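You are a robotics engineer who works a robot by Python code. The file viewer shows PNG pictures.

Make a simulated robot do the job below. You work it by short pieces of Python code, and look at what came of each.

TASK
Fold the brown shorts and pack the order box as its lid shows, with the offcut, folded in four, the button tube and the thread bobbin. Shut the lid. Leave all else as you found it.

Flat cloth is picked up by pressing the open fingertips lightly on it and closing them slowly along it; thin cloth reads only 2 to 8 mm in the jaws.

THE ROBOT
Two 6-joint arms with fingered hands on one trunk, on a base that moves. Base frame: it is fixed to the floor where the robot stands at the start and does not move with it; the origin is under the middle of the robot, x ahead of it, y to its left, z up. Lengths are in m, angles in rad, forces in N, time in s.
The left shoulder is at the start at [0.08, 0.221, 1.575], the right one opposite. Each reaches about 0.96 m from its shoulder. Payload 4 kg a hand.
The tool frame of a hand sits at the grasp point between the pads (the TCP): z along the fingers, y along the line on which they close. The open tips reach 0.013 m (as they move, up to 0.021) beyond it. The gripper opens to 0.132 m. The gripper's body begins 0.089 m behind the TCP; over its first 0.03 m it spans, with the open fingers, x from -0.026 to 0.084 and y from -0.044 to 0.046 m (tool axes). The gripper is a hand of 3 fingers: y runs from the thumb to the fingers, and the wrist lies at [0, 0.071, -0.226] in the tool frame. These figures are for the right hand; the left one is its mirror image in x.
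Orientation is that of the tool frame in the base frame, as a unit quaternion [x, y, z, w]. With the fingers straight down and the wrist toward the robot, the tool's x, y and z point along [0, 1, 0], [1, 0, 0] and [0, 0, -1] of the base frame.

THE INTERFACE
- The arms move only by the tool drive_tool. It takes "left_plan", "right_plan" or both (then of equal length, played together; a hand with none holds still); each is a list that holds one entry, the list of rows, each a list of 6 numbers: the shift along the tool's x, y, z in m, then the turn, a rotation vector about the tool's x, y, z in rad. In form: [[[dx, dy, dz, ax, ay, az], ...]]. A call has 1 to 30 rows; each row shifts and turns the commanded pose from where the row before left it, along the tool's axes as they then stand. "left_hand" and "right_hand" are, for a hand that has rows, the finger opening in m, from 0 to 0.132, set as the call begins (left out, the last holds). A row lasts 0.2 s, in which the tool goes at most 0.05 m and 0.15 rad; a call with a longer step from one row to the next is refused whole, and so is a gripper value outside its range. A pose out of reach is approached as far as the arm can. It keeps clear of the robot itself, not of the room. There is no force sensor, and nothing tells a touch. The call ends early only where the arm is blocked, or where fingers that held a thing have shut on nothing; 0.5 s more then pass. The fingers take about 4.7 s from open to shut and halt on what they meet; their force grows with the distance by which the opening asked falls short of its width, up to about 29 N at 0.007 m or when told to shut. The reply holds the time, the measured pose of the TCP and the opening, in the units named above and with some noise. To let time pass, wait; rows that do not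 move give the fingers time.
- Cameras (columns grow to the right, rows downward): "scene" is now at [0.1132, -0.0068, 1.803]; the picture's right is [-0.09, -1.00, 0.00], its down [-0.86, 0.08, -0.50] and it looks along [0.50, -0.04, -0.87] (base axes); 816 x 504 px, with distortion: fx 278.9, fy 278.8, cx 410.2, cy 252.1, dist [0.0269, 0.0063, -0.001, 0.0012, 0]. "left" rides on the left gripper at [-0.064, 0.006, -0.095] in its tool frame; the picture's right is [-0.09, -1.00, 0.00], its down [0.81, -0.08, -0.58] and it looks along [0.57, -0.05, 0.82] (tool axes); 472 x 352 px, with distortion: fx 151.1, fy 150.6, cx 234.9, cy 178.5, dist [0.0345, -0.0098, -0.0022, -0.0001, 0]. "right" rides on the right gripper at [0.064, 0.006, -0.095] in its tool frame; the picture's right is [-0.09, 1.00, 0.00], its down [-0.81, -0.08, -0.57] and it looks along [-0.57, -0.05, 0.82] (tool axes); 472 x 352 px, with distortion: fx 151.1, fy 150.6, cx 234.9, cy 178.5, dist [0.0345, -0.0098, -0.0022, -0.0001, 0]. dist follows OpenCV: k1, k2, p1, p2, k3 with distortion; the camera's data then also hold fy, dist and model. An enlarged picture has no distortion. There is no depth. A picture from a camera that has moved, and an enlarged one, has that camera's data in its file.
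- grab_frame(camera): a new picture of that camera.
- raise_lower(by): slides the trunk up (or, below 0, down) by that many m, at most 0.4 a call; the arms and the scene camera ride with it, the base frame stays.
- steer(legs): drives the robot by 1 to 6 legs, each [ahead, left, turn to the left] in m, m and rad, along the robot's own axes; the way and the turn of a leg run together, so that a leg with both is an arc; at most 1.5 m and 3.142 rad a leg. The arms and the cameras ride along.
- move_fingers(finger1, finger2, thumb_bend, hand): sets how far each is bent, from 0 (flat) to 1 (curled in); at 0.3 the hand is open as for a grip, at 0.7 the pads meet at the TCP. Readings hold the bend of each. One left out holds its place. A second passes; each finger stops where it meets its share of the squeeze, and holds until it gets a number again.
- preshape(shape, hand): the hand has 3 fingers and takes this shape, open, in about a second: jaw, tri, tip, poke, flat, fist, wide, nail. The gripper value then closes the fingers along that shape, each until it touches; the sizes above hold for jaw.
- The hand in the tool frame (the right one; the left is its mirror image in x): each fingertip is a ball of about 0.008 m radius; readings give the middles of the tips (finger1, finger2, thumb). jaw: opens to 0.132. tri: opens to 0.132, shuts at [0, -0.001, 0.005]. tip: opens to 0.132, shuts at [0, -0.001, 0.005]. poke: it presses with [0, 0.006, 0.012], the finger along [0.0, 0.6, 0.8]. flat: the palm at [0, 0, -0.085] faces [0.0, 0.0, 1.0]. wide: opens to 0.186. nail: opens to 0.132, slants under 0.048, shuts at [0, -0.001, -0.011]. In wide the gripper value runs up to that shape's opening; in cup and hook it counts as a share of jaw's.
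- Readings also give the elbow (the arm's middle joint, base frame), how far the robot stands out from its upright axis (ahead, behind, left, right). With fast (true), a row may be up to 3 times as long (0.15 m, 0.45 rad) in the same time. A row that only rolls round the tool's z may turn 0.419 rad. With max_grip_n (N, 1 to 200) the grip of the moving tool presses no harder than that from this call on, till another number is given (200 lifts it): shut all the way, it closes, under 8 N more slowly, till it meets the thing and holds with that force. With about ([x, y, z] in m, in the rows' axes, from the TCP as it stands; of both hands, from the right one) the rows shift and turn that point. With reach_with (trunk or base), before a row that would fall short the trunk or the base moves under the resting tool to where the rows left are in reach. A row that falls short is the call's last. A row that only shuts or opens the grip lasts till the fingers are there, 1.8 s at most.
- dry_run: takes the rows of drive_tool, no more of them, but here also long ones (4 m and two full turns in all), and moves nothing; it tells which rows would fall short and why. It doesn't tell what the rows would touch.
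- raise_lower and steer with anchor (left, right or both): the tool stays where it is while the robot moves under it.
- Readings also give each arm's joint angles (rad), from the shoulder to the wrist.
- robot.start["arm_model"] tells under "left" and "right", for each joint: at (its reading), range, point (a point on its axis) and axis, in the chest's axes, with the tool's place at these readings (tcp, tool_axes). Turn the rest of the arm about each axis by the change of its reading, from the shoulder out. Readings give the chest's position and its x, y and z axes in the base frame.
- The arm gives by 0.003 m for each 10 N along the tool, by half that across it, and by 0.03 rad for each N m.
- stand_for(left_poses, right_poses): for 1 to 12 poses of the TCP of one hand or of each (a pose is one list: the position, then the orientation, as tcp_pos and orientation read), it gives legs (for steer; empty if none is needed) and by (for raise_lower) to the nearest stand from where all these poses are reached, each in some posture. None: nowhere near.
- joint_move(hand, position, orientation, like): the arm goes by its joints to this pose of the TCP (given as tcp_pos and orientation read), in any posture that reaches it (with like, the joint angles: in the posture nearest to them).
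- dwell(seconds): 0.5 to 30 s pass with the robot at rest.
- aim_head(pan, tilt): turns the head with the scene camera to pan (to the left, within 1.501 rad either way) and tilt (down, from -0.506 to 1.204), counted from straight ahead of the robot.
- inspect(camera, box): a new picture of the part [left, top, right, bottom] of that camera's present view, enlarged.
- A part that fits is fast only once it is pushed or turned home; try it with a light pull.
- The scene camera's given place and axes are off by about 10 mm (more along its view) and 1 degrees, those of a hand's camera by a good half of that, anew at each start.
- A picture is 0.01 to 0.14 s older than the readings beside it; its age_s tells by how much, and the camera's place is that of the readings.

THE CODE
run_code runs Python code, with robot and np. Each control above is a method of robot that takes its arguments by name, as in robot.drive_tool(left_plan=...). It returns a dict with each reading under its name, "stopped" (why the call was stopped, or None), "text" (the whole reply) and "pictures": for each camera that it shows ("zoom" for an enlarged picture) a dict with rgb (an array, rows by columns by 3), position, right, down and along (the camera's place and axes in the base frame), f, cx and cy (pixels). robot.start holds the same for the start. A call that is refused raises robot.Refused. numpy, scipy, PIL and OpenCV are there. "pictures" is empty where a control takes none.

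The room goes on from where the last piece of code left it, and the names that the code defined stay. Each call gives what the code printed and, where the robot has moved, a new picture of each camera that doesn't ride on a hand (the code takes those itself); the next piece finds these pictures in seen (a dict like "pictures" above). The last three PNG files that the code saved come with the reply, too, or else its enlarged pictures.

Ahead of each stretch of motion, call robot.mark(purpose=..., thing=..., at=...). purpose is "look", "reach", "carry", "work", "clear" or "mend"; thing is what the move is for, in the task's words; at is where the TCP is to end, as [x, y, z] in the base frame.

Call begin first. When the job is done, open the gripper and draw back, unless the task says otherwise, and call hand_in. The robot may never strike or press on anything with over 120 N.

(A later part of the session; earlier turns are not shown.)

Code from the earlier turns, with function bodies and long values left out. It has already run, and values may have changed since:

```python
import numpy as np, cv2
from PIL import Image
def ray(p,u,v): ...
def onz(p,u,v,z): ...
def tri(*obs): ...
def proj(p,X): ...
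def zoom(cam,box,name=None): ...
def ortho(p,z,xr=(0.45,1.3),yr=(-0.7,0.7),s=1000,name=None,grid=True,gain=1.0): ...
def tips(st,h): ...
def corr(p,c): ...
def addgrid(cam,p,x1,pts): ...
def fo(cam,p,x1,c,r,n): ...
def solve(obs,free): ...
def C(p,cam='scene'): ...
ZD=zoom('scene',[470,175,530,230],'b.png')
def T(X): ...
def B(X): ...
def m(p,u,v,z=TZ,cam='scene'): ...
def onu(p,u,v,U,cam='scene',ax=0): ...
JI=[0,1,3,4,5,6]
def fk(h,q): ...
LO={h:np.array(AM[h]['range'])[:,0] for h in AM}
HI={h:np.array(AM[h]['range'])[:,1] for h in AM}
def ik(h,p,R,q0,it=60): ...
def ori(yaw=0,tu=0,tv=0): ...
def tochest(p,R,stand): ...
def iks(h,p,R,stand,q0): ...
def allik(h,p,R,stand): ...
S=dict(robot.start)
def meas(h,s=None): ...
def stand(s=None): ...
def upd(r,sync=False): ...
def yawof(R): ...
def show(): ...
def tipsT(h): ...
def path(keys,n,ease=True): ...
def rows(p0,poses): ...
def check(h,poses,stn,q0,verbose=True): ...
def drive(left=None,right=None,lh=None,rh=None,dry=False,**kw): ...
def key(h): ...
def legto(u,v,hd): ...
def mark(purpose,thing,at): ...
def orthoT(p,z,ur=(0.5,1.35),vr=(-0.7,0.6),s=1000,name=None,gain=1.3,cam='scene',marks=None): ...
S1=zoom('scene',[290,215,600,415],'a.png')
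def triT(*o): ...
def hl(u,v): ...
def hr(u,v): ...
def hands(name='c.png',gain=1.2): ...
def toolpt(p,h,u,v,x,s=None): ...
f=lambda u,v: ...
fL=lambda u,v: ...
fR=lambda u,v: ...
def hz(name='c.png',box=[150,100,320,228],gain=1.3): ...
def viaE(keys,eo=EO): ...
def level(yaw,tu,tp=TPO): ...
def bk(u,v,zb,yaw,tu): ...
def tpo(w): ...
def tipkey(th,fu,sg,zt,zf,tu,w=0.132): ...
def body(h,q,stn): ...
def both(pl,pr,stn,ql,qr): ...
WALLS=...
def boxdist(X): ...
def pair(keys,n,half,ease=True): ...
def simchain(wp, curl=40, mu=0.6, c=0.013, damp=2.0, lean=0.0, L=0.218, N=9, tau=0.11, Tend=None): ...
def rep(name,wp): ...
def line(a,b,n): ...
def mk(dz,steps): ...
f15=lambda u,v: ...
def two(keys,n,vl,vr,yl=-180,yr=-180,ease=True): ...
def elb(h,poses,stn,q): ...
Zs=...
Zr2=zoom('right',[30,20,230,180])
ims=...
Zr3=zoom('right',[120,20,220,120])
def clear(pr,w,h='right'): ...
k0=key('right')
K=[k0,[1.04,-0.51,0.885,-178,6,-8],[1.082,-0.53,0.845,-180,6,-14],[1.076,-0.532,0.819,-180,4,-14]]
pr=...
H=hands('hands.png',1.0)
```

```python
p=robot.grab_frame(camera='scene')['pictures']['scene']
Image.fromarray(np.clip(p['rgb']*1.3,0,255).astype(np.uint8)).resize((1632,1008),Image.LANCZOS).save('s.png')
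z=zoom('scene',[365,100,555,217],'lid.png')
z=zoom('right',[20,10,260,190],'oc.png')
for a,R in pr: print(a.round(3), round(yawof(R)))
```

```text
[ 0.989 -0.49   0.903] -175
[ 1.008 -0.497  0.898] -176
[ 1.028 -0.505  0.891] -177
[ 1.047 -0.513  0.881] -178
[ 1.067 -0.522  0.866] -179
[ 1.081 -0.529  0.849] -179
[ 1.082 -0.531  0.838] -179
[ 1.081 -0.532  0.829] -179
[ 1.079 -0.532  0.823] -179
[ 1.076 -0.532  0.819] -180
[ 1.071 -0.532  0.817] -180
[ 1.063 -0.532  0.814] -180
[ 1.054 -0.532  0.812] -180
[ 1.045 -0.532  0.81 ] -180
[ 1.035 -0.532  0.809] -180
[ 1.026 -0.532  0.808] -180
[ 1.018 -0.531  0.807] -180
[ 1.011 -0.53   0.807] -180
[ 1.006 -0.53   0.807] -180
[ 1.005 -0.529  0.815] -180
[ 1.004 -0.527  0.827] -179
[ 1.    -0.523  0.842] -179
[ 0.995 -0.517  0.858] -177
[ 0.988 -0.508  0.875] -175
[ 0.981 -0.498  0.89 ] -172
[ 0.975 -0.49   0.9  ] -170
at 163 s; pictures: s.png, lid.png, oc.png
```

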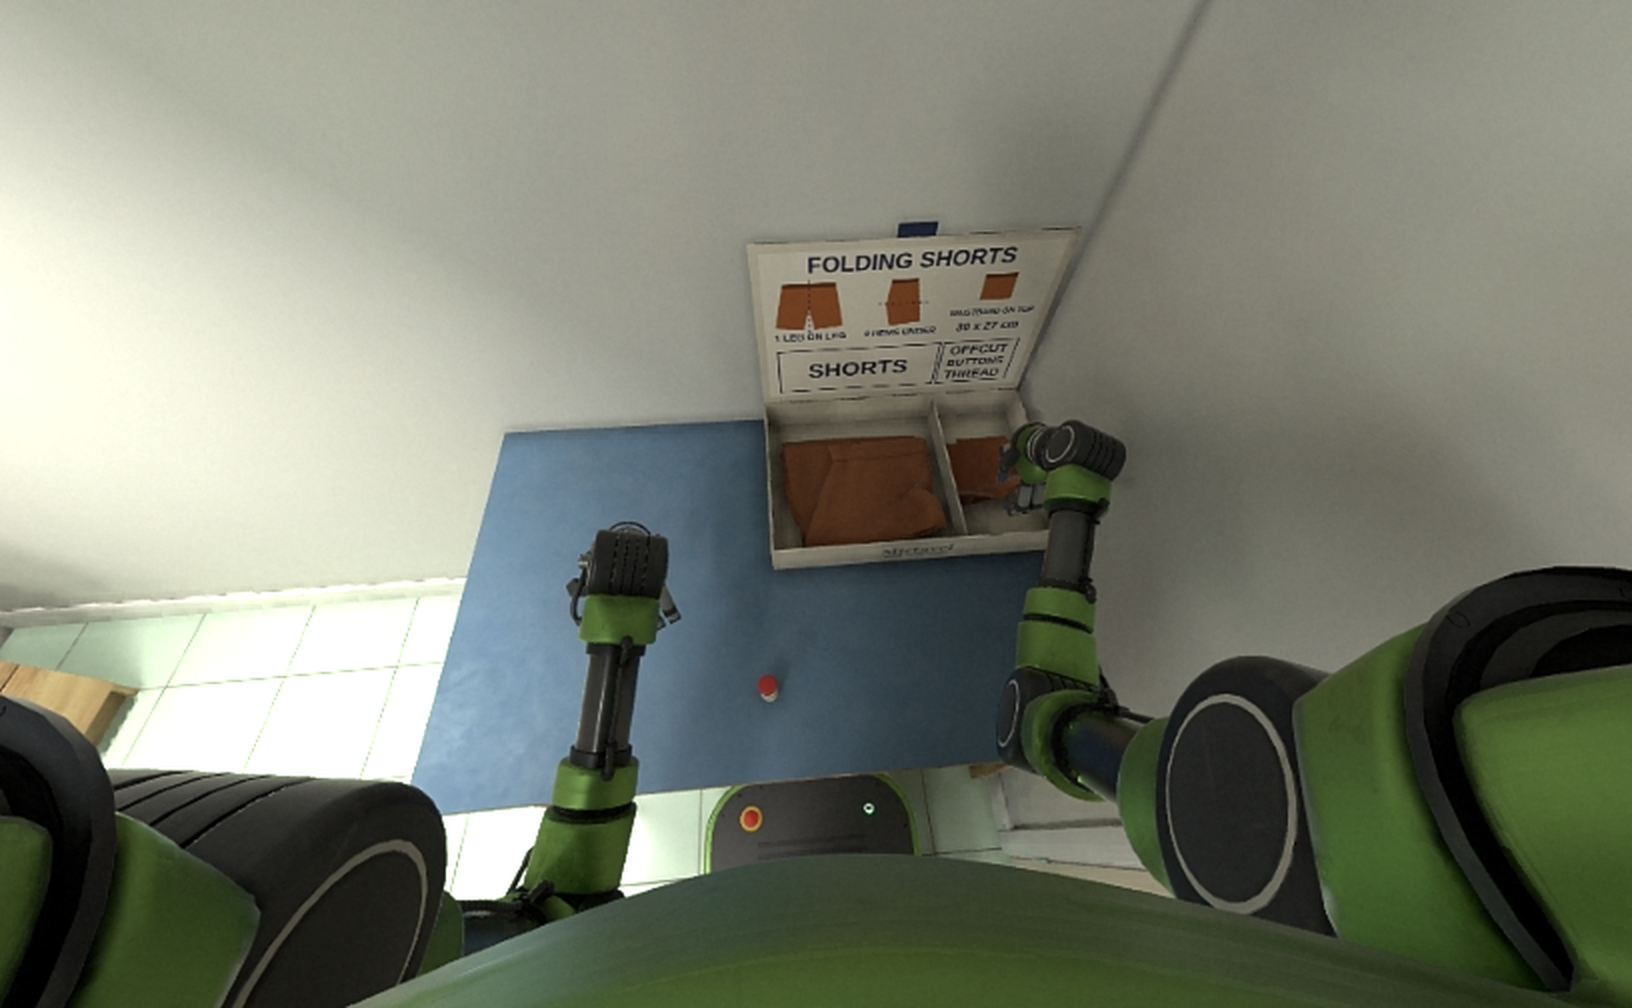

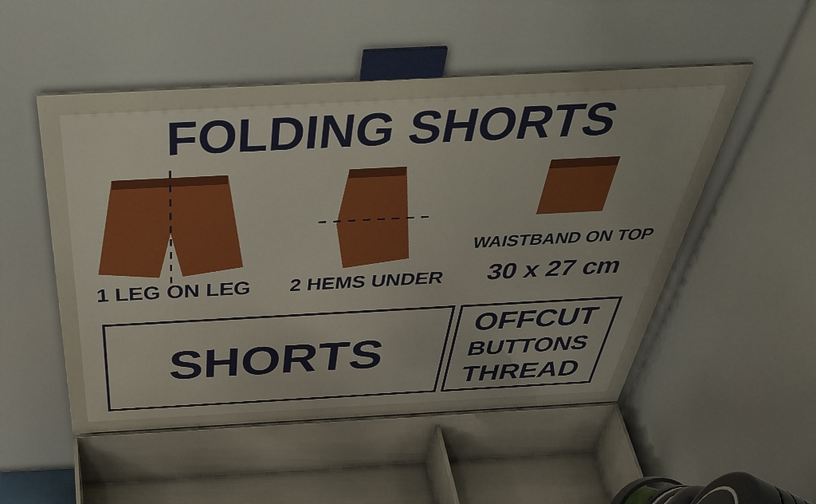

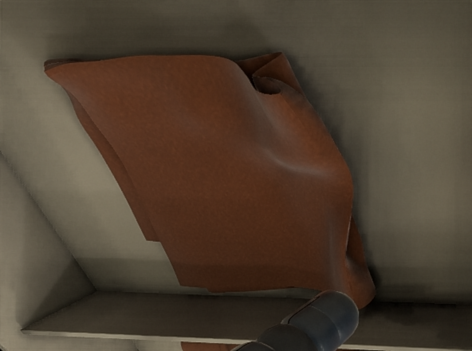

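```python
mark('mend','offcut',[1.006,-0.53,0.807]); r=drive(right=pr, rh=0.0)
show()
z=zoom('scene',[380,190,545,290],'box.png')
H=hands('hands.png',1.2)
z=zoom('right',[20,10,260,190],'oc.png')
```

```text
t 168.6 stand [ 0.3954 -0.1113 -0.0075  1.46  ]
left [0.8207 0.098  0.9394] err [ 0.7033 -1.988  -0.6   ] rot [ 0.004 -0.001 -0.001] yaw -155 w 0.0708 q [-0.15, -0.232, 0.0, 2.147, -0.382, -1.321, -2.571] 
   tips [[-0.0117, 0.0424, 0.0046], [0.0115, 0.043, 0.005], [-0.0004, -0.0447, 0.0037]] [0.49, 0.49, 0.49]
right [ 0.9753 -0.4906  0.8992] err [ 0.2954 -0.6271 -0.8   ] rot [ 0.    -0.004  0.001] yaw -170 w 0.0 q [0.351, 0.216, 0.0, 1.534, 0.325, -1.131, 2.548] 
   tips [[0.0119, 0.004, 0.0032], [-0.0113, 0.004, 0.0049], [0.0001, -0.0035, 0.002]] [0.72, 0.71, 0.75]
at 169 s; pictures: scene, box.png, hands.png, oc.png
```

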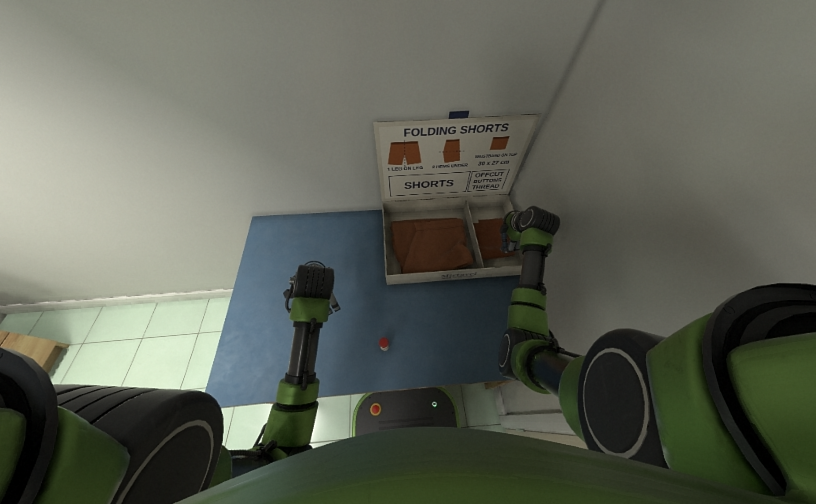

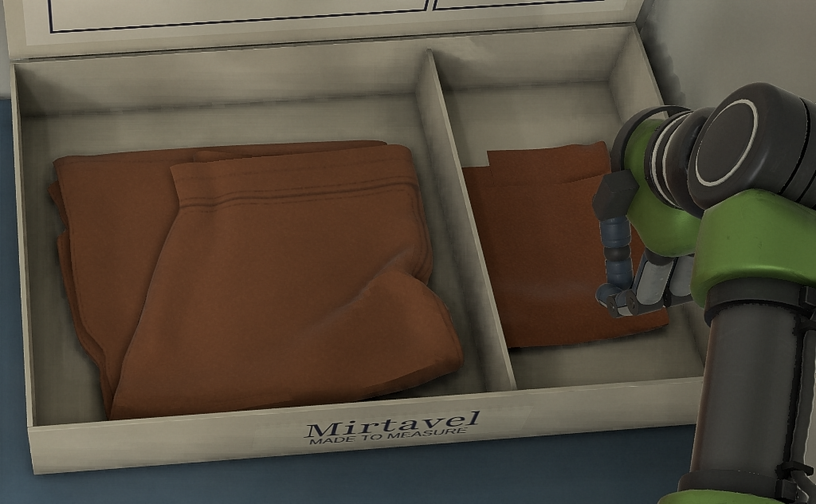

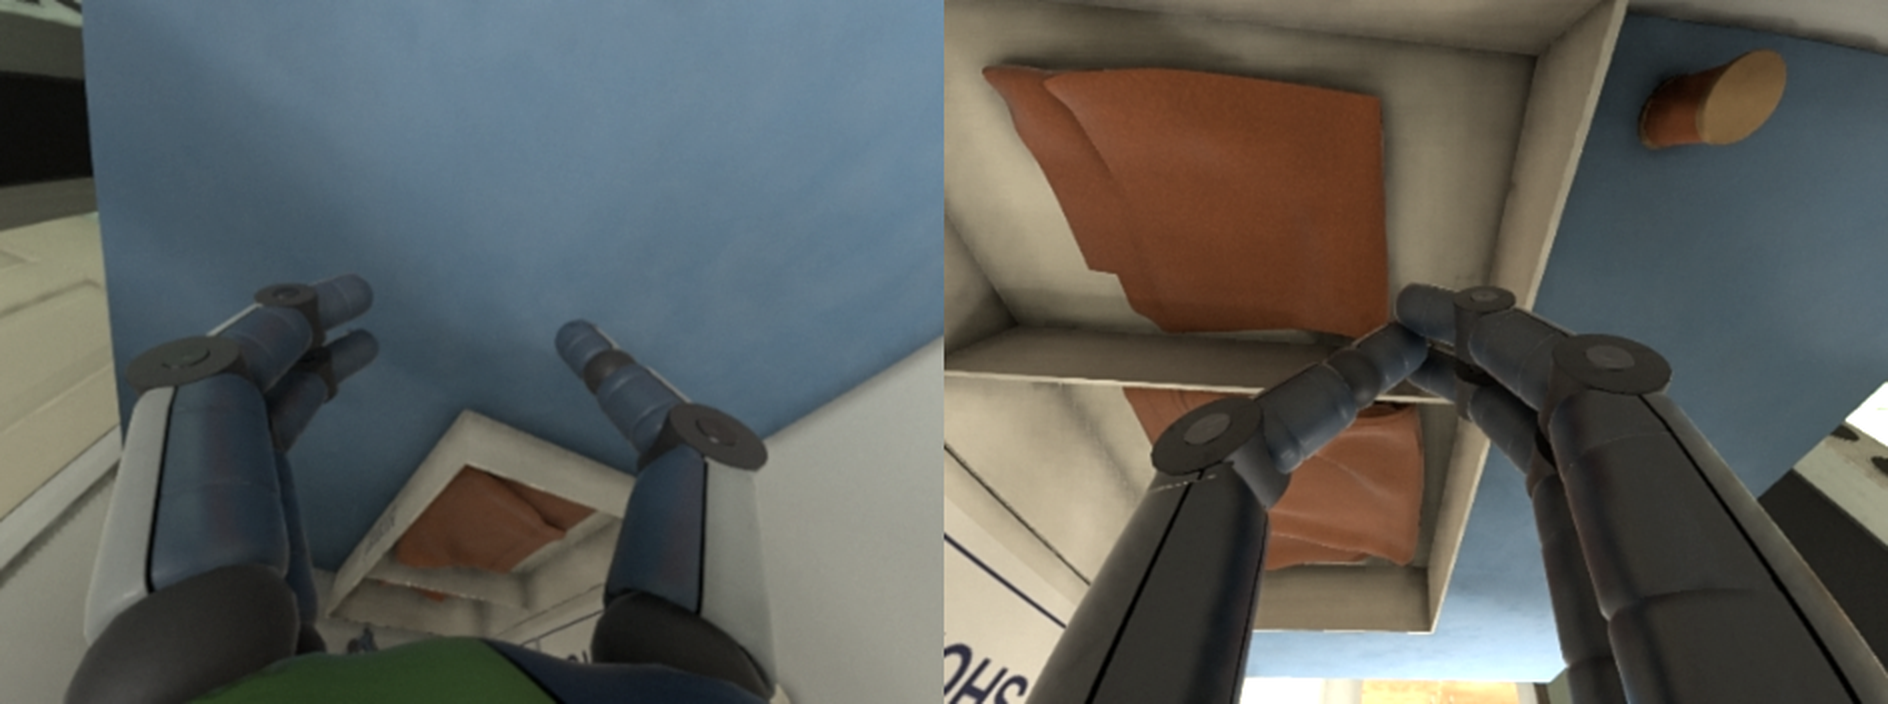

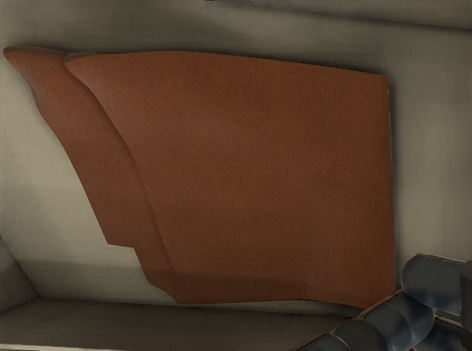

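```python
a=orthoT(H['right'],0.79,(0.8,1.27),(-0.63,-0.35),2000,None,1.3,'right')
zs=zoom('scene',[455,195,545,285])
b=orthoT(zs,0.79,(0.8,1.27),(-0.63,-0.35),2000,None,1.3,'scene')
Image.fromarray(np.hstack([a,b])).save('o.png')
for nm,(x,y) in dict(nearR=(1380,97),nearL=(1385,330),farR=(985,70),topR=(1046,80),farL=(1087,268),L2=(1162,330),floorc=(1537,56),bobtop=(1743,98)).items():
    zz=0.824 if nm=='bobtop' else (0.783 if nm=='floorc' else 0.79)
    print(nm,m(H['right'],*fR(x,y),zz,'right').round(3))
```

```text
nearR [ 0.995 -0.564  0.79 ]
nearL [ 0.989 -0.438  0.79 ]
farR [ 1.179 -0.557  0.79 ]
topR [ 1.152 -0.555  0.79 ]
farL [ 1.175 -0.465  0.79 ]
L2 [ 1.145 -0.424  0.79 ]
floorc [ 0.922 -0.586  0.783]
bobtop [ 0.847 -0.571  0.824]
at 169 s; pictures: o.png
```

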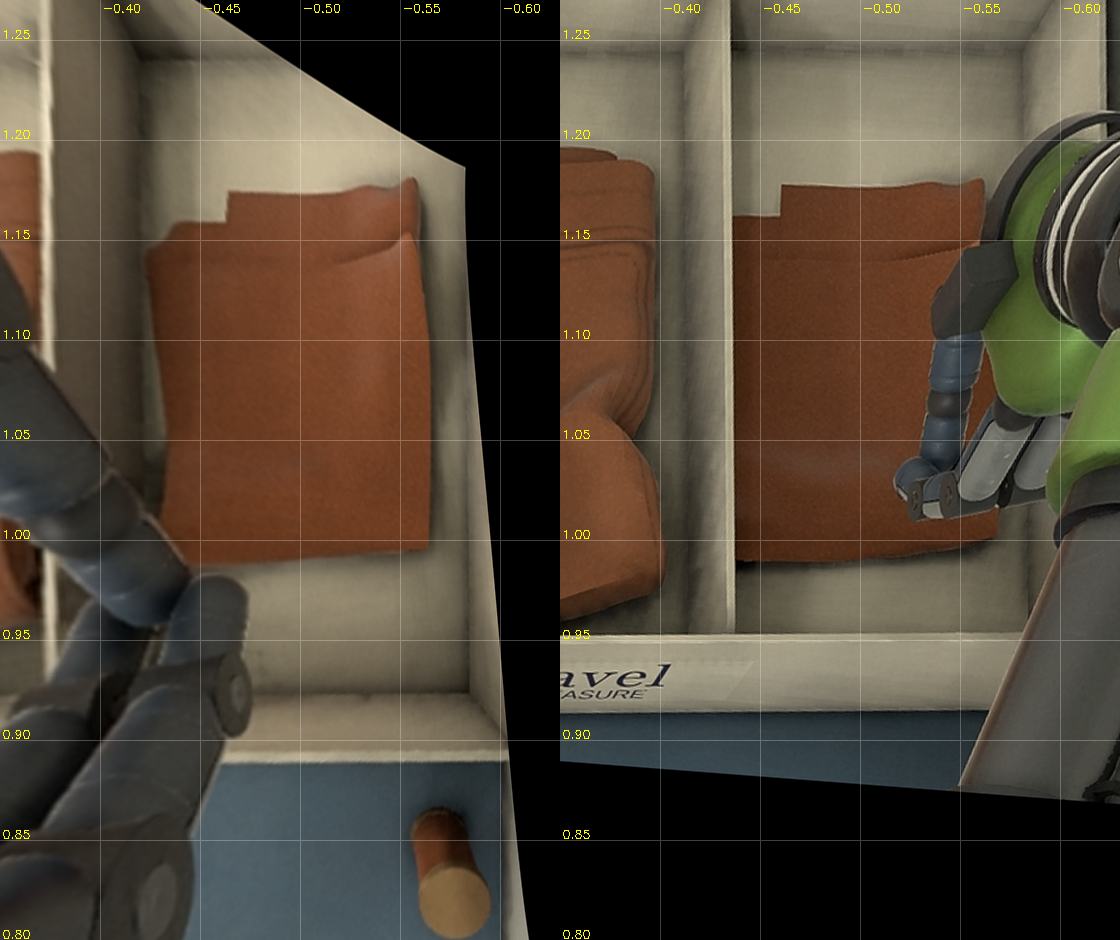

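```python
zt=zoom('scene',[360,328,410,360],'t.png')
zb=zoom('right',[330,10,440,92],'b.png')
print(S['left_joint angles'],S['right_joint angles'])
print(tpo(0.04),tpo(0.03),WALLS)
print(LO['right'],HI['right'])
```

```text
[-0.15, -0.232, 0.0, 2.147, -0.382, -1.321, -2.571] [0.351, 0.216, 0.0, 1.534, 0.325, -1.131, 2.548]
[[ 0.012  0.028  0.005]
 [-0.012  0.028  0.005]
 [ 0.    -0.029  0.004]] [[ 0.012  0.023  0.005]
 [-0.012  0.023  0.005]
 [ 0.    -0.024  0.004]] [([0.917, -0.591, 0.78], [0.922, -0.071, 0.853]), ([1.245, -0.591, 0.78], [1.25, -0.071, 0.853]), ([0.917, -0.076, 0.78], [1.25, -0.071, 0.853]), ([0.917, -0.591, 0.78], [1.25, -0.586, 0.853]), ([0.917, -0.416, 0.78], [1.25, -0.411, 0.85]), ([1.25, -0.591, 0.85], [1.28, -0.07, 1.0]), ([1.26, -0.591, 1.0], [1.28, -0.07, 1.19]), ([0.571, -0.602, 0.75], [1.27, 0.473, 0.78])]
[-1.8675 -1.1519  0.      0.0349 -2.8623 -2.0071 -3.002 ] [1.8675 2.1642 0.     2.5656 2.8623 2.0071 3.002 ]
at 169 s; pictures: t.png, b.png
```

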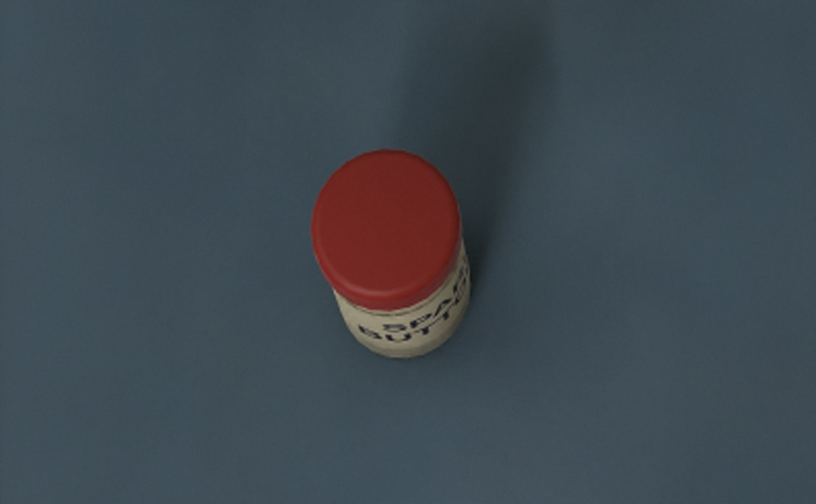

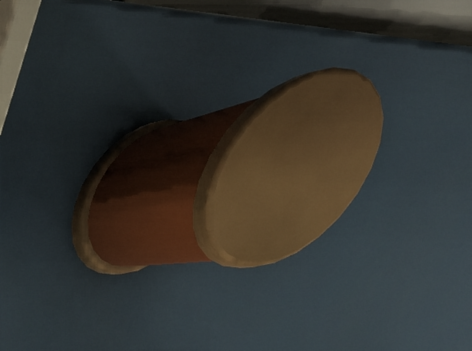

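```python
print(m(zt,386,222,0.838), m(zt,405,358,0.78), m(zt,312,230,0.838), m(zt,460,220,0.838))
def P(k): return (np.array(k[:3],float),ori(*k[3:]))
q0=S['right_joint angles']
for k in ([0.70,-0.056,0.823,-45,0,0],[0.70,-0.056,0.823,-70,0,0],[0.70,-0.056,0.823,-90,0,0],[0.70,-0.056,0.9,-70,0,0],[0.966,-0.461,0.826,-45,0,0],[0.966,-0.461,0.92,-45,0,0],[0.97,-0.53,0.813,-45,0,0],[0.97,-0.53,0.92,-45,0,0],[0.847,-0.571,0.81,0,10,-12],[0.847,-0.571,0.81,0,0,-12],[0.847,-0.571,0.81,0,0,-5],[0.847,-0.571,0.81,0,0,0]):
    print(k); ps=path([key('right'),k],12); check('right',ps,stand(),q0); clear(ps[-1:],0.042)
```

```text
[ 0.6996 -0.0565  0.838 ] [ 0.6858 -0.0558  0.78  ] [ 0.6992 -0.0421  0.838 ] [ 0.6988 -0.0708  0.838 ]
[0.7, -0.056, 0.823, -45, 0, 0]
right maxerr 0.0000 bad [] margin [1.17 1.   0.76 2.16 0.37 0.54] maxstep 0.14 qend [-0.7  -0.07  0.    1.64  0.7  -1.63  1.51] elbow [ 0.49 -0.33  1.08] minz 1.08 wrist [ 0.75 -0.11  1.05]
box [0.16] 
wall [0.215]
[0.7, -0.056, 0.823, -70, 0, 0]
right maxerr 0.0000 bad [] margin [1.15 0.94 0.71 2.19 0.65 0.51] maxstep 0.14 qend [-0.71 -0.15  0.    1.72  0.67 -1.35  1.85] elbow [ 0.46 -0.34  1.08] minz 1.08 wrist [ 0.72 -0.12  1.05]
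box [0.142] 
wall [0.203]
[0.7, -0.056, 0.823, -90, 0, 0]
right maxerr 0.0000 bad [] margin [1.11 0.9  0.69 2.31 0.77 0.49] maxstep 0.14 qend [-0.76 -0.2   0.    1.77  0.56 -1.12  2.19] elbow [ 0.45 -0.36  1.09] minz 1.08 wrist [ 0.7  -0.13  1.05]
box [0.143] 
wall [0.189]
[0.7, -0.056, 0.9, -70, 0, 0]
right maxerr 0.0000 bad [] margin [1.15 0.95 0.57 2.21 0.48 0.51] maxstep 0.14 qend [-0.71 -0.15  0.    1.94  0.65 -1.53  1.99] elbow [ 0.46 -0.34  1.08] minz 1.08 wrist [ 0.72 -0.12  1.13]
box [0.187] 
wall [0.204]
[0.966, -0.461, 0.826, -45, 0, 0]
right maxerr 0.0000 bad [] margin [1.46 1.36 0.65 2.19 0.08 0.58] maxstep 0.2 qend [ 0.31  0.62  0.    0.68  0.31 -1.93  0.48] elbow [ 0.71 -0.41  1.18] minz 1.10 wrist [ 1.02 -0.51  1.05]
box [0.005] 
wall [0.041]
[0.966, -0.461, 0.92, -45, 0, 0]
right maxerr 0.0998 bad [8, 9, 10, 11] margin [1.46 1.36 1.03 2.18 0.   0.57] maxstep 0.18 qend [ 0.32  0.54  0.    1.12  0.38 -2.01  0.62] elbow [ 0.69 -0.4   1.16] minz 1.10 wrist [ 1.02 -0.51  1.15]
box [0.059] 
wall [0.038]
[0.97, -0.53, 0.813, -45, 0, 0]
right maxerr 0.0127 bad [10, 11] margin [1.41 1.36 0.27 2.2  0.21 0.59] maxstep 0.22 qend [ 0.42  0.79  0.    0.33  0.23 -1.79  0.33] elbow [ 0.74 -0.45  1.23] minz 1.10 wrist [ 1.01 -0.58  1.05]
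box [0.001] 
wall [-0.024]
[0.97, -0.53, 0.92, -45, 0, 0]
right maxerr 0.0848 bad [8, 9, 10, 11] margin [1.41 1.37 0.9  2.19 0.   0.58] maxstep 0.2 qend [ 0.42  0.64  0.    0.94  0.28 -2.01  0.46] elbow [ 0.71 -0.44  1.18] minz 1.10 wrist [ 1.02 -0.58  1.15]
box [0.06] 
wall [-0.03]
[0.847, -0.571, 0.81, 0, 10, -12]
right maxerr 0.0102 bad [7, 8] margin [1.36 1.33 1.03 2.23 0.   0.64] maxstep 0.3 qend [ 0.44  0.18  0.    1.32 -0.4  -1.9  -0.42] elbow [ 0.57 -0.38  1.1 ] minz 1.10 wrist [ 0.88 -0.52  1.04]
box [0.016] 
wall [0.014]
[0.847, -0.571, 0.81, 0, 0, -12]
right maxerr 0.0360 bad [7, 8, 9, 10] margin [1.38 1.36 1.04 2.26 0.   0.64] maxstep 0.3 qend [ 0.4   0.3   0.    1.13 -0.46 -2.01 -0.41] elbow [ 0.61 -0.39  1.11] minz 1.10 wrist [ 0.92 -0.52  1.03]
box [0.005] 
wall [0.014]
[0.847, -0.571, 0.81, 0, 0, -5]
right maxerr 0.0454 bad [6, 7, 8, 9, 10, 11] margin [1.35 1.36 1.03 2.22 0.   0.64] maxstep 0.31 qend [ 0.45  0.33  0.    1.1  -0.4  -2.01 -0.49] elbow [ 0.62 -0.4   1.12] minz 1.10 wrist [ 0.92 -0.55  1.03]
box [0.005] 
wall [0.]
[0.847, -0.571, 0.81, 0, 0, 0]
right maxerr 0.0509 bad [6, 7, 8, 9, 10, 11] margin [1.34 1.36 0.99 2.2  0.   0.64] maxstep 0.32 qend [ 0.49  0.36  0.    1.05 -0.35 -2.01 -0.55] elbow [ 0.63 -0.41  1.12] minz 1.10 wrist [ 0.92 -0.57  1.04]
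box [0.006] 
wall [-0.019]
at 169 s; pictures: none, as the robot has not moved
```

```python
CAMP=np.array([[x,y,z] for x in(.05,.084) for y in(-.012,.024) for z in(-.089,-.119)])
def spheres(p,R,q,w,stn):
    X=body('right',q,stn);X=np.delete(X,-4,0)[:-3]
    K=p+np.array([[.012,.047+.13*w,-.05],[-.012,.047+.13*w,-.05],[0,-.047-.13*w,-.05]])@R.T
    Tp=p+tpo(w)@R.T
    F=[np.c_[Tp+(K-Tp)*t,[.008+.003*t]*3] for t in np.linspace(0,1,6)]
    return np.vstack([X,np.c_[p+CAMP@R.T,[0.002]*8]]+F)
def cyl(X,c,r,z1):
    dr=np.maximum(np.linalg.norm(X[:,:2]-c,axis=1)-r,0);dz=np.maximum(X[:,2]-z1,0);return (np.hypot(dr,dz)-X[:,3]).min()
def ev(k,w,stn=None,q0=None,obs=()):
    stn=stn or stand();p,R=(P(k) if not isinstance(k,tuple) else k)
    if q0 is None:q0=[0.3,0.3,0,1.2,0.2,-1.4,np.clip(-np.radians(yawof(R))*0.95-0.2,-2.8,2.8)]
    q,e=iks('right',p,R,stn,q0)
    X=spheres(p,R,q,w,stn)
    W_=WALLS[:];WALLS.pop();d=boxdist(X);WALLS[:]=W_
    wl=min((X[:,1]+0.608-X[:,3]).min(),(1.277-X[:,0]-X[:,3]).min())
    o=min([cyl(X,*ob) for ob in obs]+[1])
    mar=np.minimum(q-LO['right'],HI['right']-q)[JI].min()
    return e,d,wl,o,mar,q
# tube
res=[]
for yaw in(-180,-165,-150,-135,-120,-105,-90,-75,-60):
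  for tu in(0,8):
    for tv in(-10,0,10):
      best={}
      for u in(0.95,0.96,0.97):
        for v in(-0.445,-0.455,-0.465,-0.475,-0.53,-0.54,-0.55):
            e,d,wl,o,mar,q=ev([u,v,0.826,yaw,tu,tv],0.04)
            if e<1e-3 and d>0.005 and wl>0.01 and mar>0.08: res.append((v,u,yaw,tu,tv,round(d,3),round(wl,3),round(mar,2)))
res.sort()
for r_ in res:
    if r_[0] in(-0.445,-0.455,-0.465,-0.54,-0.55,-0.53):print(r_)
```

```text
at 169 s; pictures: none, as the robot has not moved
```

```python
for k in ([0.96,-0.47,0.826,-90,0,0],[0.96,-0.475,0.826,-90,0,0],[0.975,-0.447,0.826,-175,0,0],[0.97,-0.46,0.826,-135,0,0],[0.966,-0.461,0.826,-45,0,0]):
    e,d,wl,o,mar,q=ev(k,0.04);print(k,round(e,4),round(d,4),round(wl,3),round(mar,2),q.round(2))
print(JI)
```

```text
[0.96, -0.47, 0.826, -90, 0, 0] 0.0 0.0021 0.011 0.29 [ 0.4   0.43  0.    0.99  0.64 -1.71  1.16]
[0.96, -0.475, 0.826, -90, 0, 0] 0.0 0.0069 0.006 0.29 [ 0.41  0.44  0.    0.98  0.63 -1.72  1.16]
[0.975, -0.447, 0.826, -175, 0, 0] 0.0 -0.0002 0.073 0.33 [ 0.27  0.18  0.    1.36  0.29 -0.9   2.67]
[0.97, -0.46, 0.826, -135, 0, 0] 0.0 -0.0003 0.042 0.74 [ 0.37  0.27  0.    1.23  0.67 -1.27  1.85]
[0.966, -0.461, 0.826, -45, 0, 0] 0.0 0.0039 0.041 0.08 [ 0.31  0.62  0.    0.68  0.31 -1.93  0.48]
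[0, 1, 3, 4, 5, 6]
at 169 s; pictures: none, as the robot has not moved
```

```python
import time
t0=time.time()
def evfast(k,w,obs=()):
    p,R=P(k)
    K=p+np.array([[.012,.047+.13*w,-.05],[-.012,.047+.13*w,-.05],[0,-.047-.13*w,-.05]])@R.T
    Tp=p+tpo(w)@R.T
    X=np.vstack([np.c_[Tp+(K-Tp)*t,[.008+.003*t]*3] for t in np.linspace(0,1,6)]+[np.c_[p+CAMP@R.T,[0.002]*8],[np.r_[p+R@[0,.071,-.226],.056]],[np.r_[p+R@[0,0,-.12],.045]]])
    W_=WALLS[:];WALLS.pop();d=boxdist(X);WALLS[:]=W_
    wl=(X[:,1]+0.608-X[:,3]).min()
    return d,wl,min([cyl(X,*ob) for ob in obs]+[1])
out={}
for v in(-0.44,-0.45,-0.46,-0.47,-0.48,-0.52,-0.53,-0.54,-0.55,-0.56):
    L=[]
    for u in(0.955,0.963,0.971):
        for yaw in range(-180,180,15):
            for tu in(-8,0,8,16):
                for tv in(-16,-8,0,8,16):
                    k=[u,v,0.827,yaw,tu,tv];d,wl,_=evfast(k,0.039)
                    L.append((min(d,wl-0.005),k))
    L.sort(key=lambda x:-x[0]);n=0
    for s,k in L[:120]:
        e,d,wl,o,mar,q=ev(k,0.039)
        if e<1e-3 and mar>0.06 and wl>0.008:
            print(k,'box %.3f wall %.3f mar %.2f'%(d,wl,mar));n+=1
            if n>=3:break
print(time.time()-t0)
```

```text
[0.971, -0.44, 0.827, -180, -8, 0] box 0.003 wall 0.082 mar 0.14
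[0.971, -0.44, 0.827, -180, -8, 8] box 0.003 wall 0.066 mar 0.20
[0.971, -0.44, 0.827, -165, -8, 0] box 0.002 wall 0.079 mar 0.47
[0.971, -0.45, 0.827, -180, -8, 0] box 0.004 wall 0.072 mar 0.16
[0.971, -0.45, 0.827, -30, 0, 8] box 0.003 wall 0.036 mar 0.11
[0.971, -0.45, 0.827, -150, -8, 0] box 0.003 wall 0.067 mar 0.79
[0.971, -0.46, 0.827, 135, -8, 16] box 0.007 wall 0.047 mar 0.42
[0.971, -0.46, 0.827, -45, 0, 8] box 0.010 wall 0.011 mar 0.14
[0.971, -0.46, 0.827, -135, -8, 8] box 0.005 wall 0.011 mar 0.63
[0.963, -0.47, 0.827, 90, 0, 16] box 0.014 wall 0.054 mar 0.60
[0.971, -0.47, 0.827, 90, 0, 16] box 0.014 wall 0.054 mar 0.61
[0.963, -0.47, 0.827, 90, -8, 16] box 0.013 wall 0.055 mar 0.54
[0.971, -0.48, 0.827, 90, 0, 16] box 0.024 wall 0.044 mar 0.62
[0.971, -0.48, 0.827, 90, -8, 16] box 0.023 wall 0.045 mar 0.57
[0.971, -0.48, 0.827, 90, 8, 16] box 0.023 wall 0.045 mar 0.71
[0.971, -0.52, 0.827, 75, -8, -16] box 0.027 wall 0.043 mar 0.45
[0.971, -0.52, 0.827, 75, 0, -16] box 0.026 wall 0.042 mar 0.49
[0.971, -0.52, 0.827, 75, 8, -16] box 0.025 wall 0.042 mar 0.56
[0.971, -0.53, 0.827, 60, -8, -16] box 0.021 wall 0.038 mar 0.39
[0.971, -0.53, 0.827, 60, 0, -16] box 0.020 wall 0.037 mar 0.38
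[0.955, -0.53, 0.827, 75, -8, -16] box 0.017 wall 0.033 mar 0.44
[0.971, -0.54, 0.827, 45, 0, -16] box 0.011 wall 0.035 mar 0.30
[0.963, -0.54, 0.827, 60, -8, -16] box 0.011 wall 0.028 mar 0.37
[0.971, -0.54, 0.827, 60, -8, -16] box 0.011 wall 0.028 mar 0.36
[0.971, -0.55, 0.827, 45, 0, -16] box 0.006 wall 0.025 mar 0.32
[0.971, -0.55, 0.827, 45, 8, -16] box 0.005 wall 0.025 mar 0.36
[0.963, -0.55, 0.827, 45, 0, -16] box 0.005 wall 0.025 mar 0.30
[0.971, -0.56, 0.827, 30, 0, -16] box 0.003 wall 0.025 mar 0.28
[0.971, -0.56, 0.827, 30, 0, -8] box 0.000 wall 0.018 mar 0.29
[0.971, -0.56, 0.827, 15, 0, -16] box -0.001 wall 0.032 mar 0.28
2.9490761756896973
at 169 s; pictures: none, as the robot has not moved
```

```python
def pe(k,w,obs=()):
    e,d,wl,o,mar,q=ev(k,w,obs=obs);print(k,'e %.3f box %.3f wall %.3f obj %.3f mar %.2f'%(e,d,wl,o,mar),q.round(2))
for k in ([0.955,-0.474,0.826,90,0,6],[0.955,-0.474,0.91,90,0,6],[0.955,-0.476,0.826,90,0,0],[0.955,-0.476,0.91,90,0,0],[0.958,-0.474,0.826,-65,0,0],[0.958,-0.474,0.91,-65,0,0],[0.957,-0.475,0.826,-75,0,-2],[0.957,-0.475,0.91,-75,0,-2],[0.962,-0.47,0.826,-55,0,0],[0.962,-0.47,0.91,-55,5,0]):pe(k,0.039)
print()
for y in(-90,-60,-30,0,30,60,90):pe([0.70,-0.056,0.823,y,0,0],0.05)
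print()
for y in(-30,0,30,60,90):pe([0.83,-0.28,0.91,y,0,0],0.05)
print()
ob=[(np.array([0.956,-0.474]),0.0145,0.841)]
for k in ([0.973,-0.528,0.814,50,0,-12],[0.973,-0.53,0.814,45,0,-12],[0.973,-0.53,0.90,45,0,-12],[0.973,-0.53,0.814,45,6,-12],[0.973,-0.53,0.814,45,-5,-12],[0.973,-0.53,0.814,45,0,-6]):pe(k,0.041,ob)
print()
for k in ([0.847,-0.571,0.811,20,0,-12],[0.847,-0.571,0.811,30,0,-12],[0.847,-0.571,0.811,45,0,-12],[0.847,-0.571,0.811,45,0,-18],[0.847,-0.571,0.811,15,8,-12],[0.847,-0.571,0.90,15,8,-12],[0.847,-0.571,0.90,30,8,-16]):pe(k,0.045)
```

```text
[0.955, -0.474, 0.826, 90, 0, 6] e 0.000 box 0.011 wall 0.066 obj 1.000 mar 0.59 [ 0.19  0.3   0.    1.21 -0.59 -1.42 -1.7 ]
[0.955, -0.474, 0.91, 90, 0, 6] e 0.000 box 0.051 wall 0.066 obj 1.000 mar 0.38 [ 0.19  0.29  0.    1.47 -0.58 -1.62 -1.84]
[0.955, -0.476, 0.826, 90, 0, 0] e 0.000 box 0.008 wall 0.069 obj 1.000 mar 0.59 [ 0.14  0.29  0.    1.2  -0.7  -1.42 -1.64]
[0.955, -0.476, 0.91, 90, 0, 0] e 0.000 box 0.048 wall 0.069 obj 1.000 mar 0.39 [ 0.14  0.28  0.    1.47 -0.69 -1.61 -1.8 ]
[0.958, -0.474, 0.826, -65, 0, 0] e 0.000 box 0.008 wall 0.014 obj 1.000 mar 0.13 [ 0.38  0.53  0.    0.83  0.48 -1.88  0.78]
[0.958, -0.474, 0.91, -65, 0, 0] e 0.047 box 0.050 wall 0.013 obj 1.000 mar 0.00 [ 0.38  0.48  0.    1.17  0.54 -2.01  0.93]
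[0.957, -0.475, 0.826, -75, 0, -2] e 0.000 box 0.007 wall 0.017 obj 1.000 mar 0.19 [ 0.38  0.48  0.    0.93  0.52 -1.82  0.95]
[0.957, -0.475, 0.91, -75, 0, -2] e 0.016 box 0.051 wall 0.016 obj 1.000 mar 0.00 [ 0.38  0.44  0.    1.24  0.58 -2.01  1.1 ]
[0.962, -0.47, 0.826, -55, 0, 0] e 0.000 box 0.006 wall 0.024 obj 1.000 mar 0.10 [ 0.35  0.58  0.    0.75  0.4  -1.91  0.63]
[0.962, -0.47, 0.91, -55, 5, 0] e 0.057 box 0.049 wall 0.023 obj 1.000 mar 0.00 [ 0.36  0.45  0.    1.22  0.47 -2.01  0.73]

[0.7, -0.056, 0.823, -90, 0, 0] e 0.000 box 0.143 wall 0.189 obj 1.000 mar 0.79 [-0.76 -0.2   0.    1.77  0.56 -1.12  2.19]
[0.7, -0.056, 0.823, -60, 0, 0] e 0.000 box 0.147 wall 0.211 obj 1.000 mar 0.54 [-0.7  -0.12  0.    1.69  0.69 -1.47  1.71]
[0.7, -0.056, 0.823, -30, 0, 0] e 0.000 box 0.155 wall 0.215 obj 1.000 mar 0.22 [-0.71 -0.02  0.    1.59  0.67 -1.79  1.31]
[0.7, -0.056, 0.823, 0, 0, 0] e 0.017 box 0.154 wall 0.215 obj 1.000 mar 0.00 [-0.76  0.06  0.    1.5   0.53 -2.01  0.89]
[0.7, -0.056, 0.823, 30, 0, 0] e 0.084 box 0.158 wall 0.215 obj 1.000 mar 0.00 [-0.84  0.11  0.    1.45  0.25 -2.01  0.39]
[0.7, -0.056, 0.823, 60, 0, 0] e 0.098 box 0.167 wall 0.215 obj 1.000 mar 0.00 [-0.93  0.12  0.    1.44 -0.1  -2.01 -0.16]
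[0.7, -0.056, 0.823, 90, 0, 0] e 0.049 box 0.175 wall 0.215 obj 1.000 mar 0.00 [-1.01  0.09  0.    1.47 -0.42 -2.01 -0.69]

[0.83, -0.28, 0.91, -30, 0, 0] e 0.151 box 0.066 wall 0.215 obj 1.000 mar 0.00 [-0.03  0.1   0.    1.75  0.52 -2.01  0.84]
[0.83, -0.28, 0.91, 0, 0, 0] e 0.233 box 0.067 wall 0.215 obj 1.000 mar 0.00 [-0.12  0.14  0.    1.79  0.14 -2.01  0.21]
[0.83, -0.28, 0.91, 30, 0, 0] e 0.205 box 0.066 wall 0.215 obj 1.000 mar 0.00 [-0.24  0.13  0.    1.76 -0.33 -2.01 -0.5 ]
[0.83, -0.28, 0.91, 60, 0, 0] e 0.104 box 0.071 wall 0.215 obj 1.000 mar 0.00 [-0.3   0.07  0.    1.76 -0.62 -2.01 -1.05]
[0.83, -0.28, 0.91, 90, 0, 0] e 0.000 box 0.083 wall 0.215 obj 1.000 mar 0.02 [-0.34 -0.01  0.    1.84 -0.72 -1.98 -1.48]

[0.973, -0.528, 0.814, 50, 0, -12] e 0.000 box 0.011 wall 0.040 obj 0.012 mar 0.37 [ 0.17  0.58  0.    0.65 -0.78 -1.64 -0.89]
[0.973, -0.53, 0.814, 45, 0, -12] e 0.000 box 0.008 wall 0.041 obj 0.016 mar 0.35 [ 0.18  0.61  0.    0.6  -0.75 -1.66 -0.81]
[0.973, -0.53, 0.9, 45, 0, -12] e 0.000 box 0.048 wall 0.041 obj 0.047 mar 0.10 [ 0.18  0.5   0.    1.05 -0.8  -1.91 -1.05]
[0.973, -0.53, 0.814, 45, 6, -12] e 0.000 box 0.003 wall 0.041 obj 0.014 mar 0.36 [ 0.18  0.49  0.    0.83 -0.74 -1.65 -0.83]
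[0.973, -0.53, 0.814, 45, -5, -12] e 0.004 box 0.013 wall 0.042 obj 0.017 mar 0.09 [ 0.17  0.85  0.    0.13 -0.75 -1.56 -0.69]
[0.973, -0.53, 0.814, 45, 0, -6] e 0.000 box 0.007 wall 0.035 obj 0.017 mar 0.35 [ 0.22  0.62  0.    0.63 -0.67 -1.65 -0.9 ]

[0.847, -0.571, 0.811, 20, 0, -12] e 0.000 box 0.006 wall 0.014 obj 1.000 mar 0.10 [ 0.36  0.26  0.    1.18 -0.65 -1.91 -0.72]
[0.847, -0.571, 0.811, 30, 0, -12] e 0.000 box 0.008 wall 0.011 obj 1.000 mar 0.16 [ 0.34  0.23  0.    1.2  -0.72 -1.85 -0.86]
[0.847, -0.571, 0.811, 45, 0, -12] e 0.000 box 0.013 wall -0.000 obj 1.000 mar 0.28 [ 0.32  0.19  0.    1.25 -0.82 -1.73 -1.07]
[0.847, -0.571, 0.811, 45, 0, -18] e 0.000 box 0.013 wall 0.006 obj 1.000 mar 0.28 [ 0.27  0.18  0.    1.24 -0.89 -1.73 -0.99]
[0.847, -0.571, 0.811, 15, 8, -12] e 0.000 box 0.016 wall 0.014 obj 1.000 mar 0.15 [ 0.39  0.18  0.    1.31 -0.56 -1.86 -0.64]
[0.847, -0.571, 0.9, 15, 8, -12] e 0.027 box 0.052 wall 0.009 obj 1.000 mar 0.00 [ 0.39  0.16  0.    1.59 -0.62 -2.01 -0.8 ]
[0.847, -0.571, 0.9, 30, 8, -16] e 0.000 box 0.051 wall 0.012 obj 1.000 mar 0.06 [ 0.33  0.11  0.    1.62 -0.78 -1.95 -0.97]
at 169 s; pictures: none, as the robot has not moved
```

```python
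k0=key('right');print(k0)
pr=path([k0,[0.83,-0.27,0.915,-128,2,0],[0.70,-0.056,0.872,-82,0,-2]],16)
check('right',pr,stand(),S['right_joint angles']);clear(pr,0.06)
r=drive(right=pr,dry=True)
if 'every row is in reach' in r['text']:
    mark('reach','button tube',[0.70,-0.056,0.825]);r=drive(right=pr,rh=0.056);show()
    H=hands('hands.png',1.2);zr=zoom('right',[150,80,330,215],'t.png')
```

```text
[   0.975   -0.49     0.9   -170.       0.      -3.   ]
right maxerr 0.0000 bad [] margin [1.11 0.89 0.5  2.31 0.65 0.48] maxstep 0.11 qend [-0.75 -0.17  0.    1.9   0.55 -1.35  2.16] elbow [ 0.46 -0.35  1.08] minz 1.08 wrist [ 0.71 -0.12  1.1 ]
box [0.037 0.04  0.046 0.054 0.049 0.052 0.062 0.078 0.097 0.117 0.136 0.155 0.16  0.163 0.166 0.168] 
wall [0.049 0.069 0.094 0.122 0.147 0.172 0.198 0.214 0.209 0.202 0.194 0.189 0.187 0.189 0.192 0.197]
every row is in reach
right fingertips at the last pose, as now bent (base frame): [[0.715, -0.002, 0.867], [0.692, -0.007, 0.866], [0.702, 0.002, 0.87]]
t 172.9 stand [ 0.3954 -0.1113 -0.0075  1.46  ]
left [0.8206 0.0987 0.9393] err [ 0.5609 -1.274  -0.7   ] rot [ 0.004 -0.001  0.001] yaw -155 w 0.0708 q [-0.15, -0.23, 0.0, 2.143, -0.382, -1.321, -2.571] 
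   tips [[-0.0117, 0.0424, 0.0046], [0.0115, 0.043, 0.005], [-0.0004, -0.0447, 0.0037]] [0.49, 0.49, 0.49]
right [ 0.7003 -0.0568  0.8718] err [ 0.3004 -0.7999 -0.2   ] rot [-0.003  0.001  0.001] yaw -82 w 0.0568 q [-0.73, -0.168, 0.0, 1.895, 0.553, -1.361, 2.14] 
   tips [[0.0125, 0.0378, 0.0071], [-0.0121, 0.036, 0.0062], [-0.0005, -0.0379, 0.0042]] [0.53, 0.53, 0.53]
at 173 s; pictures: scene, hands.png, t.png
```

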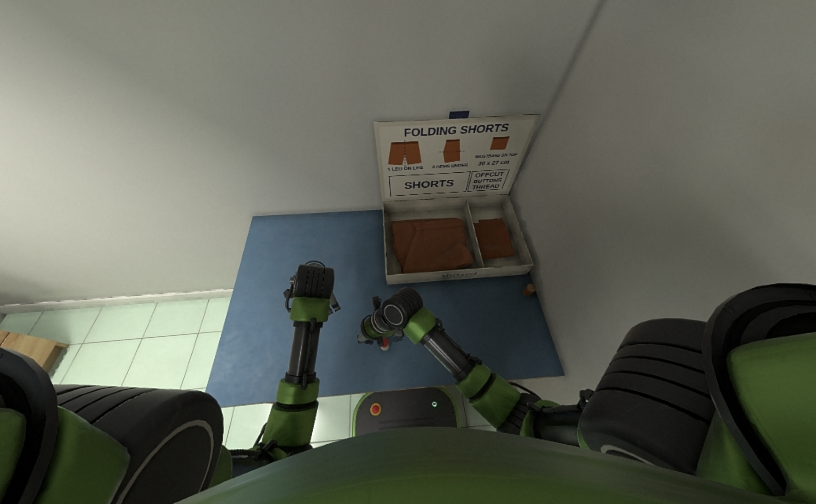

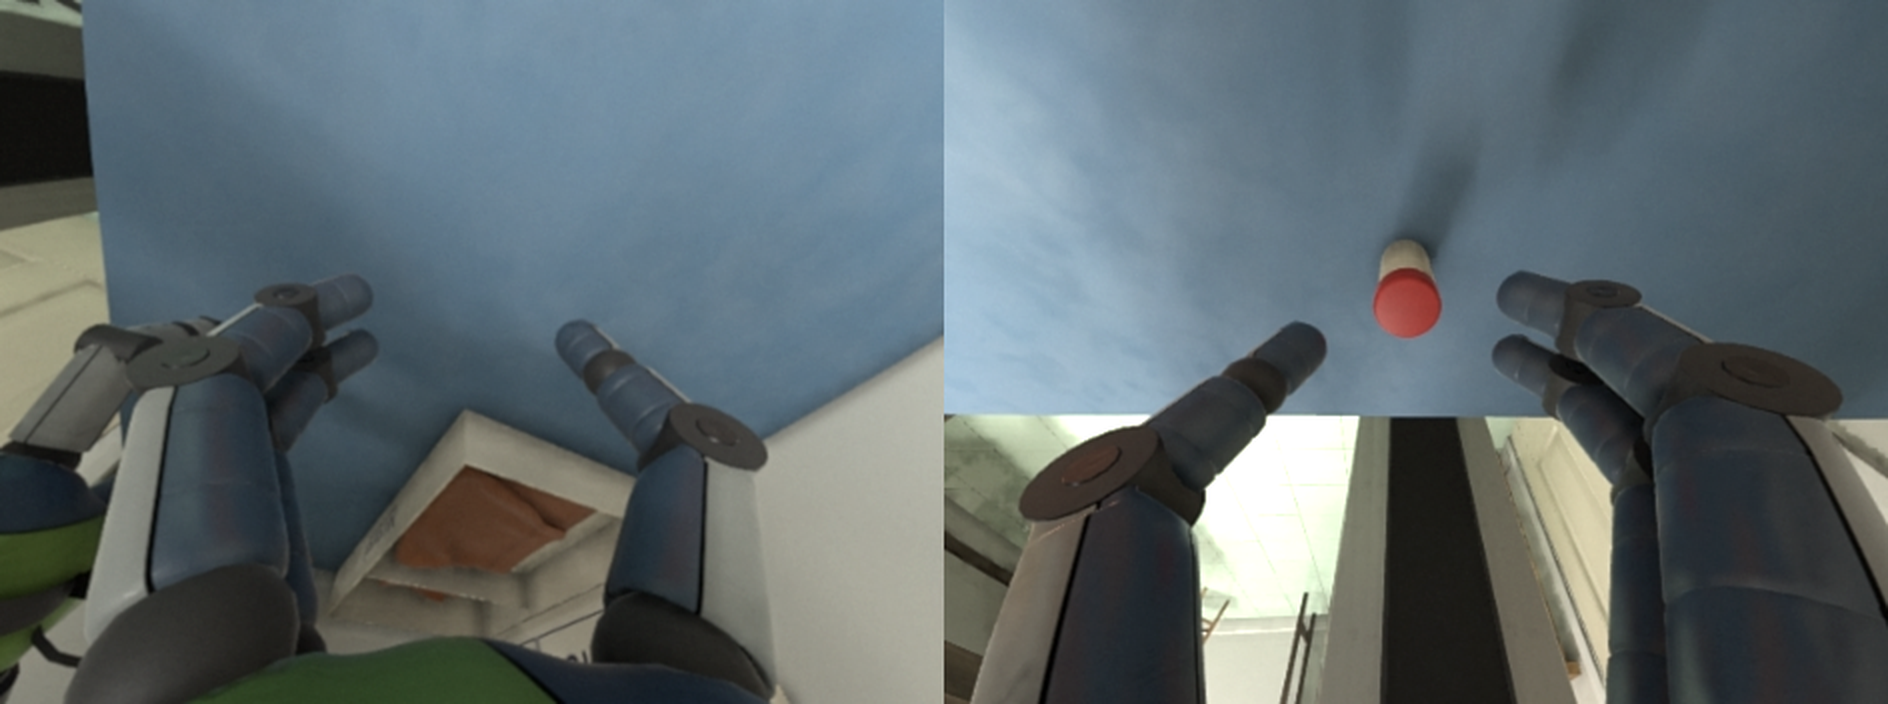

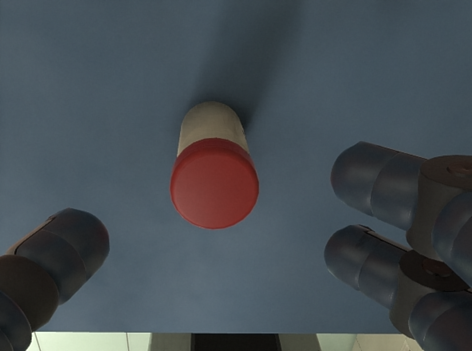

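```python
print(triT((zr,'right',214,188),(zt,'scene',386,222)))
print(m(zr,214,188,0.838,'right'),m(zr,171,188,0.836,'right'),m(zr,258,186,0.836,'right'),m(zr,211,101,0.78,'right'))
zs=zoom('scene',[455,190,565,305],'box.png')
zl=zoom('scene',[430,98,490,135],'tab.png')
a=orthoT(zs,0.853,(0.8,1.3),(-0.66,-0.35),2000,'o.png',1.3,'scene')
```

```text
(array([ 0.6987, -0.0566,  0.8416]), array([0.1, 0.1]))
[ 0.697  -0.0567  0.838 ] [ 0.6956 -0.0428  0.836 ] [ 0.6972 -0.0712  0.836 ] [ 0.7094 -0.0563  0.78  ]
at 173 s; pictures: box.png, tab.png, o.png
```

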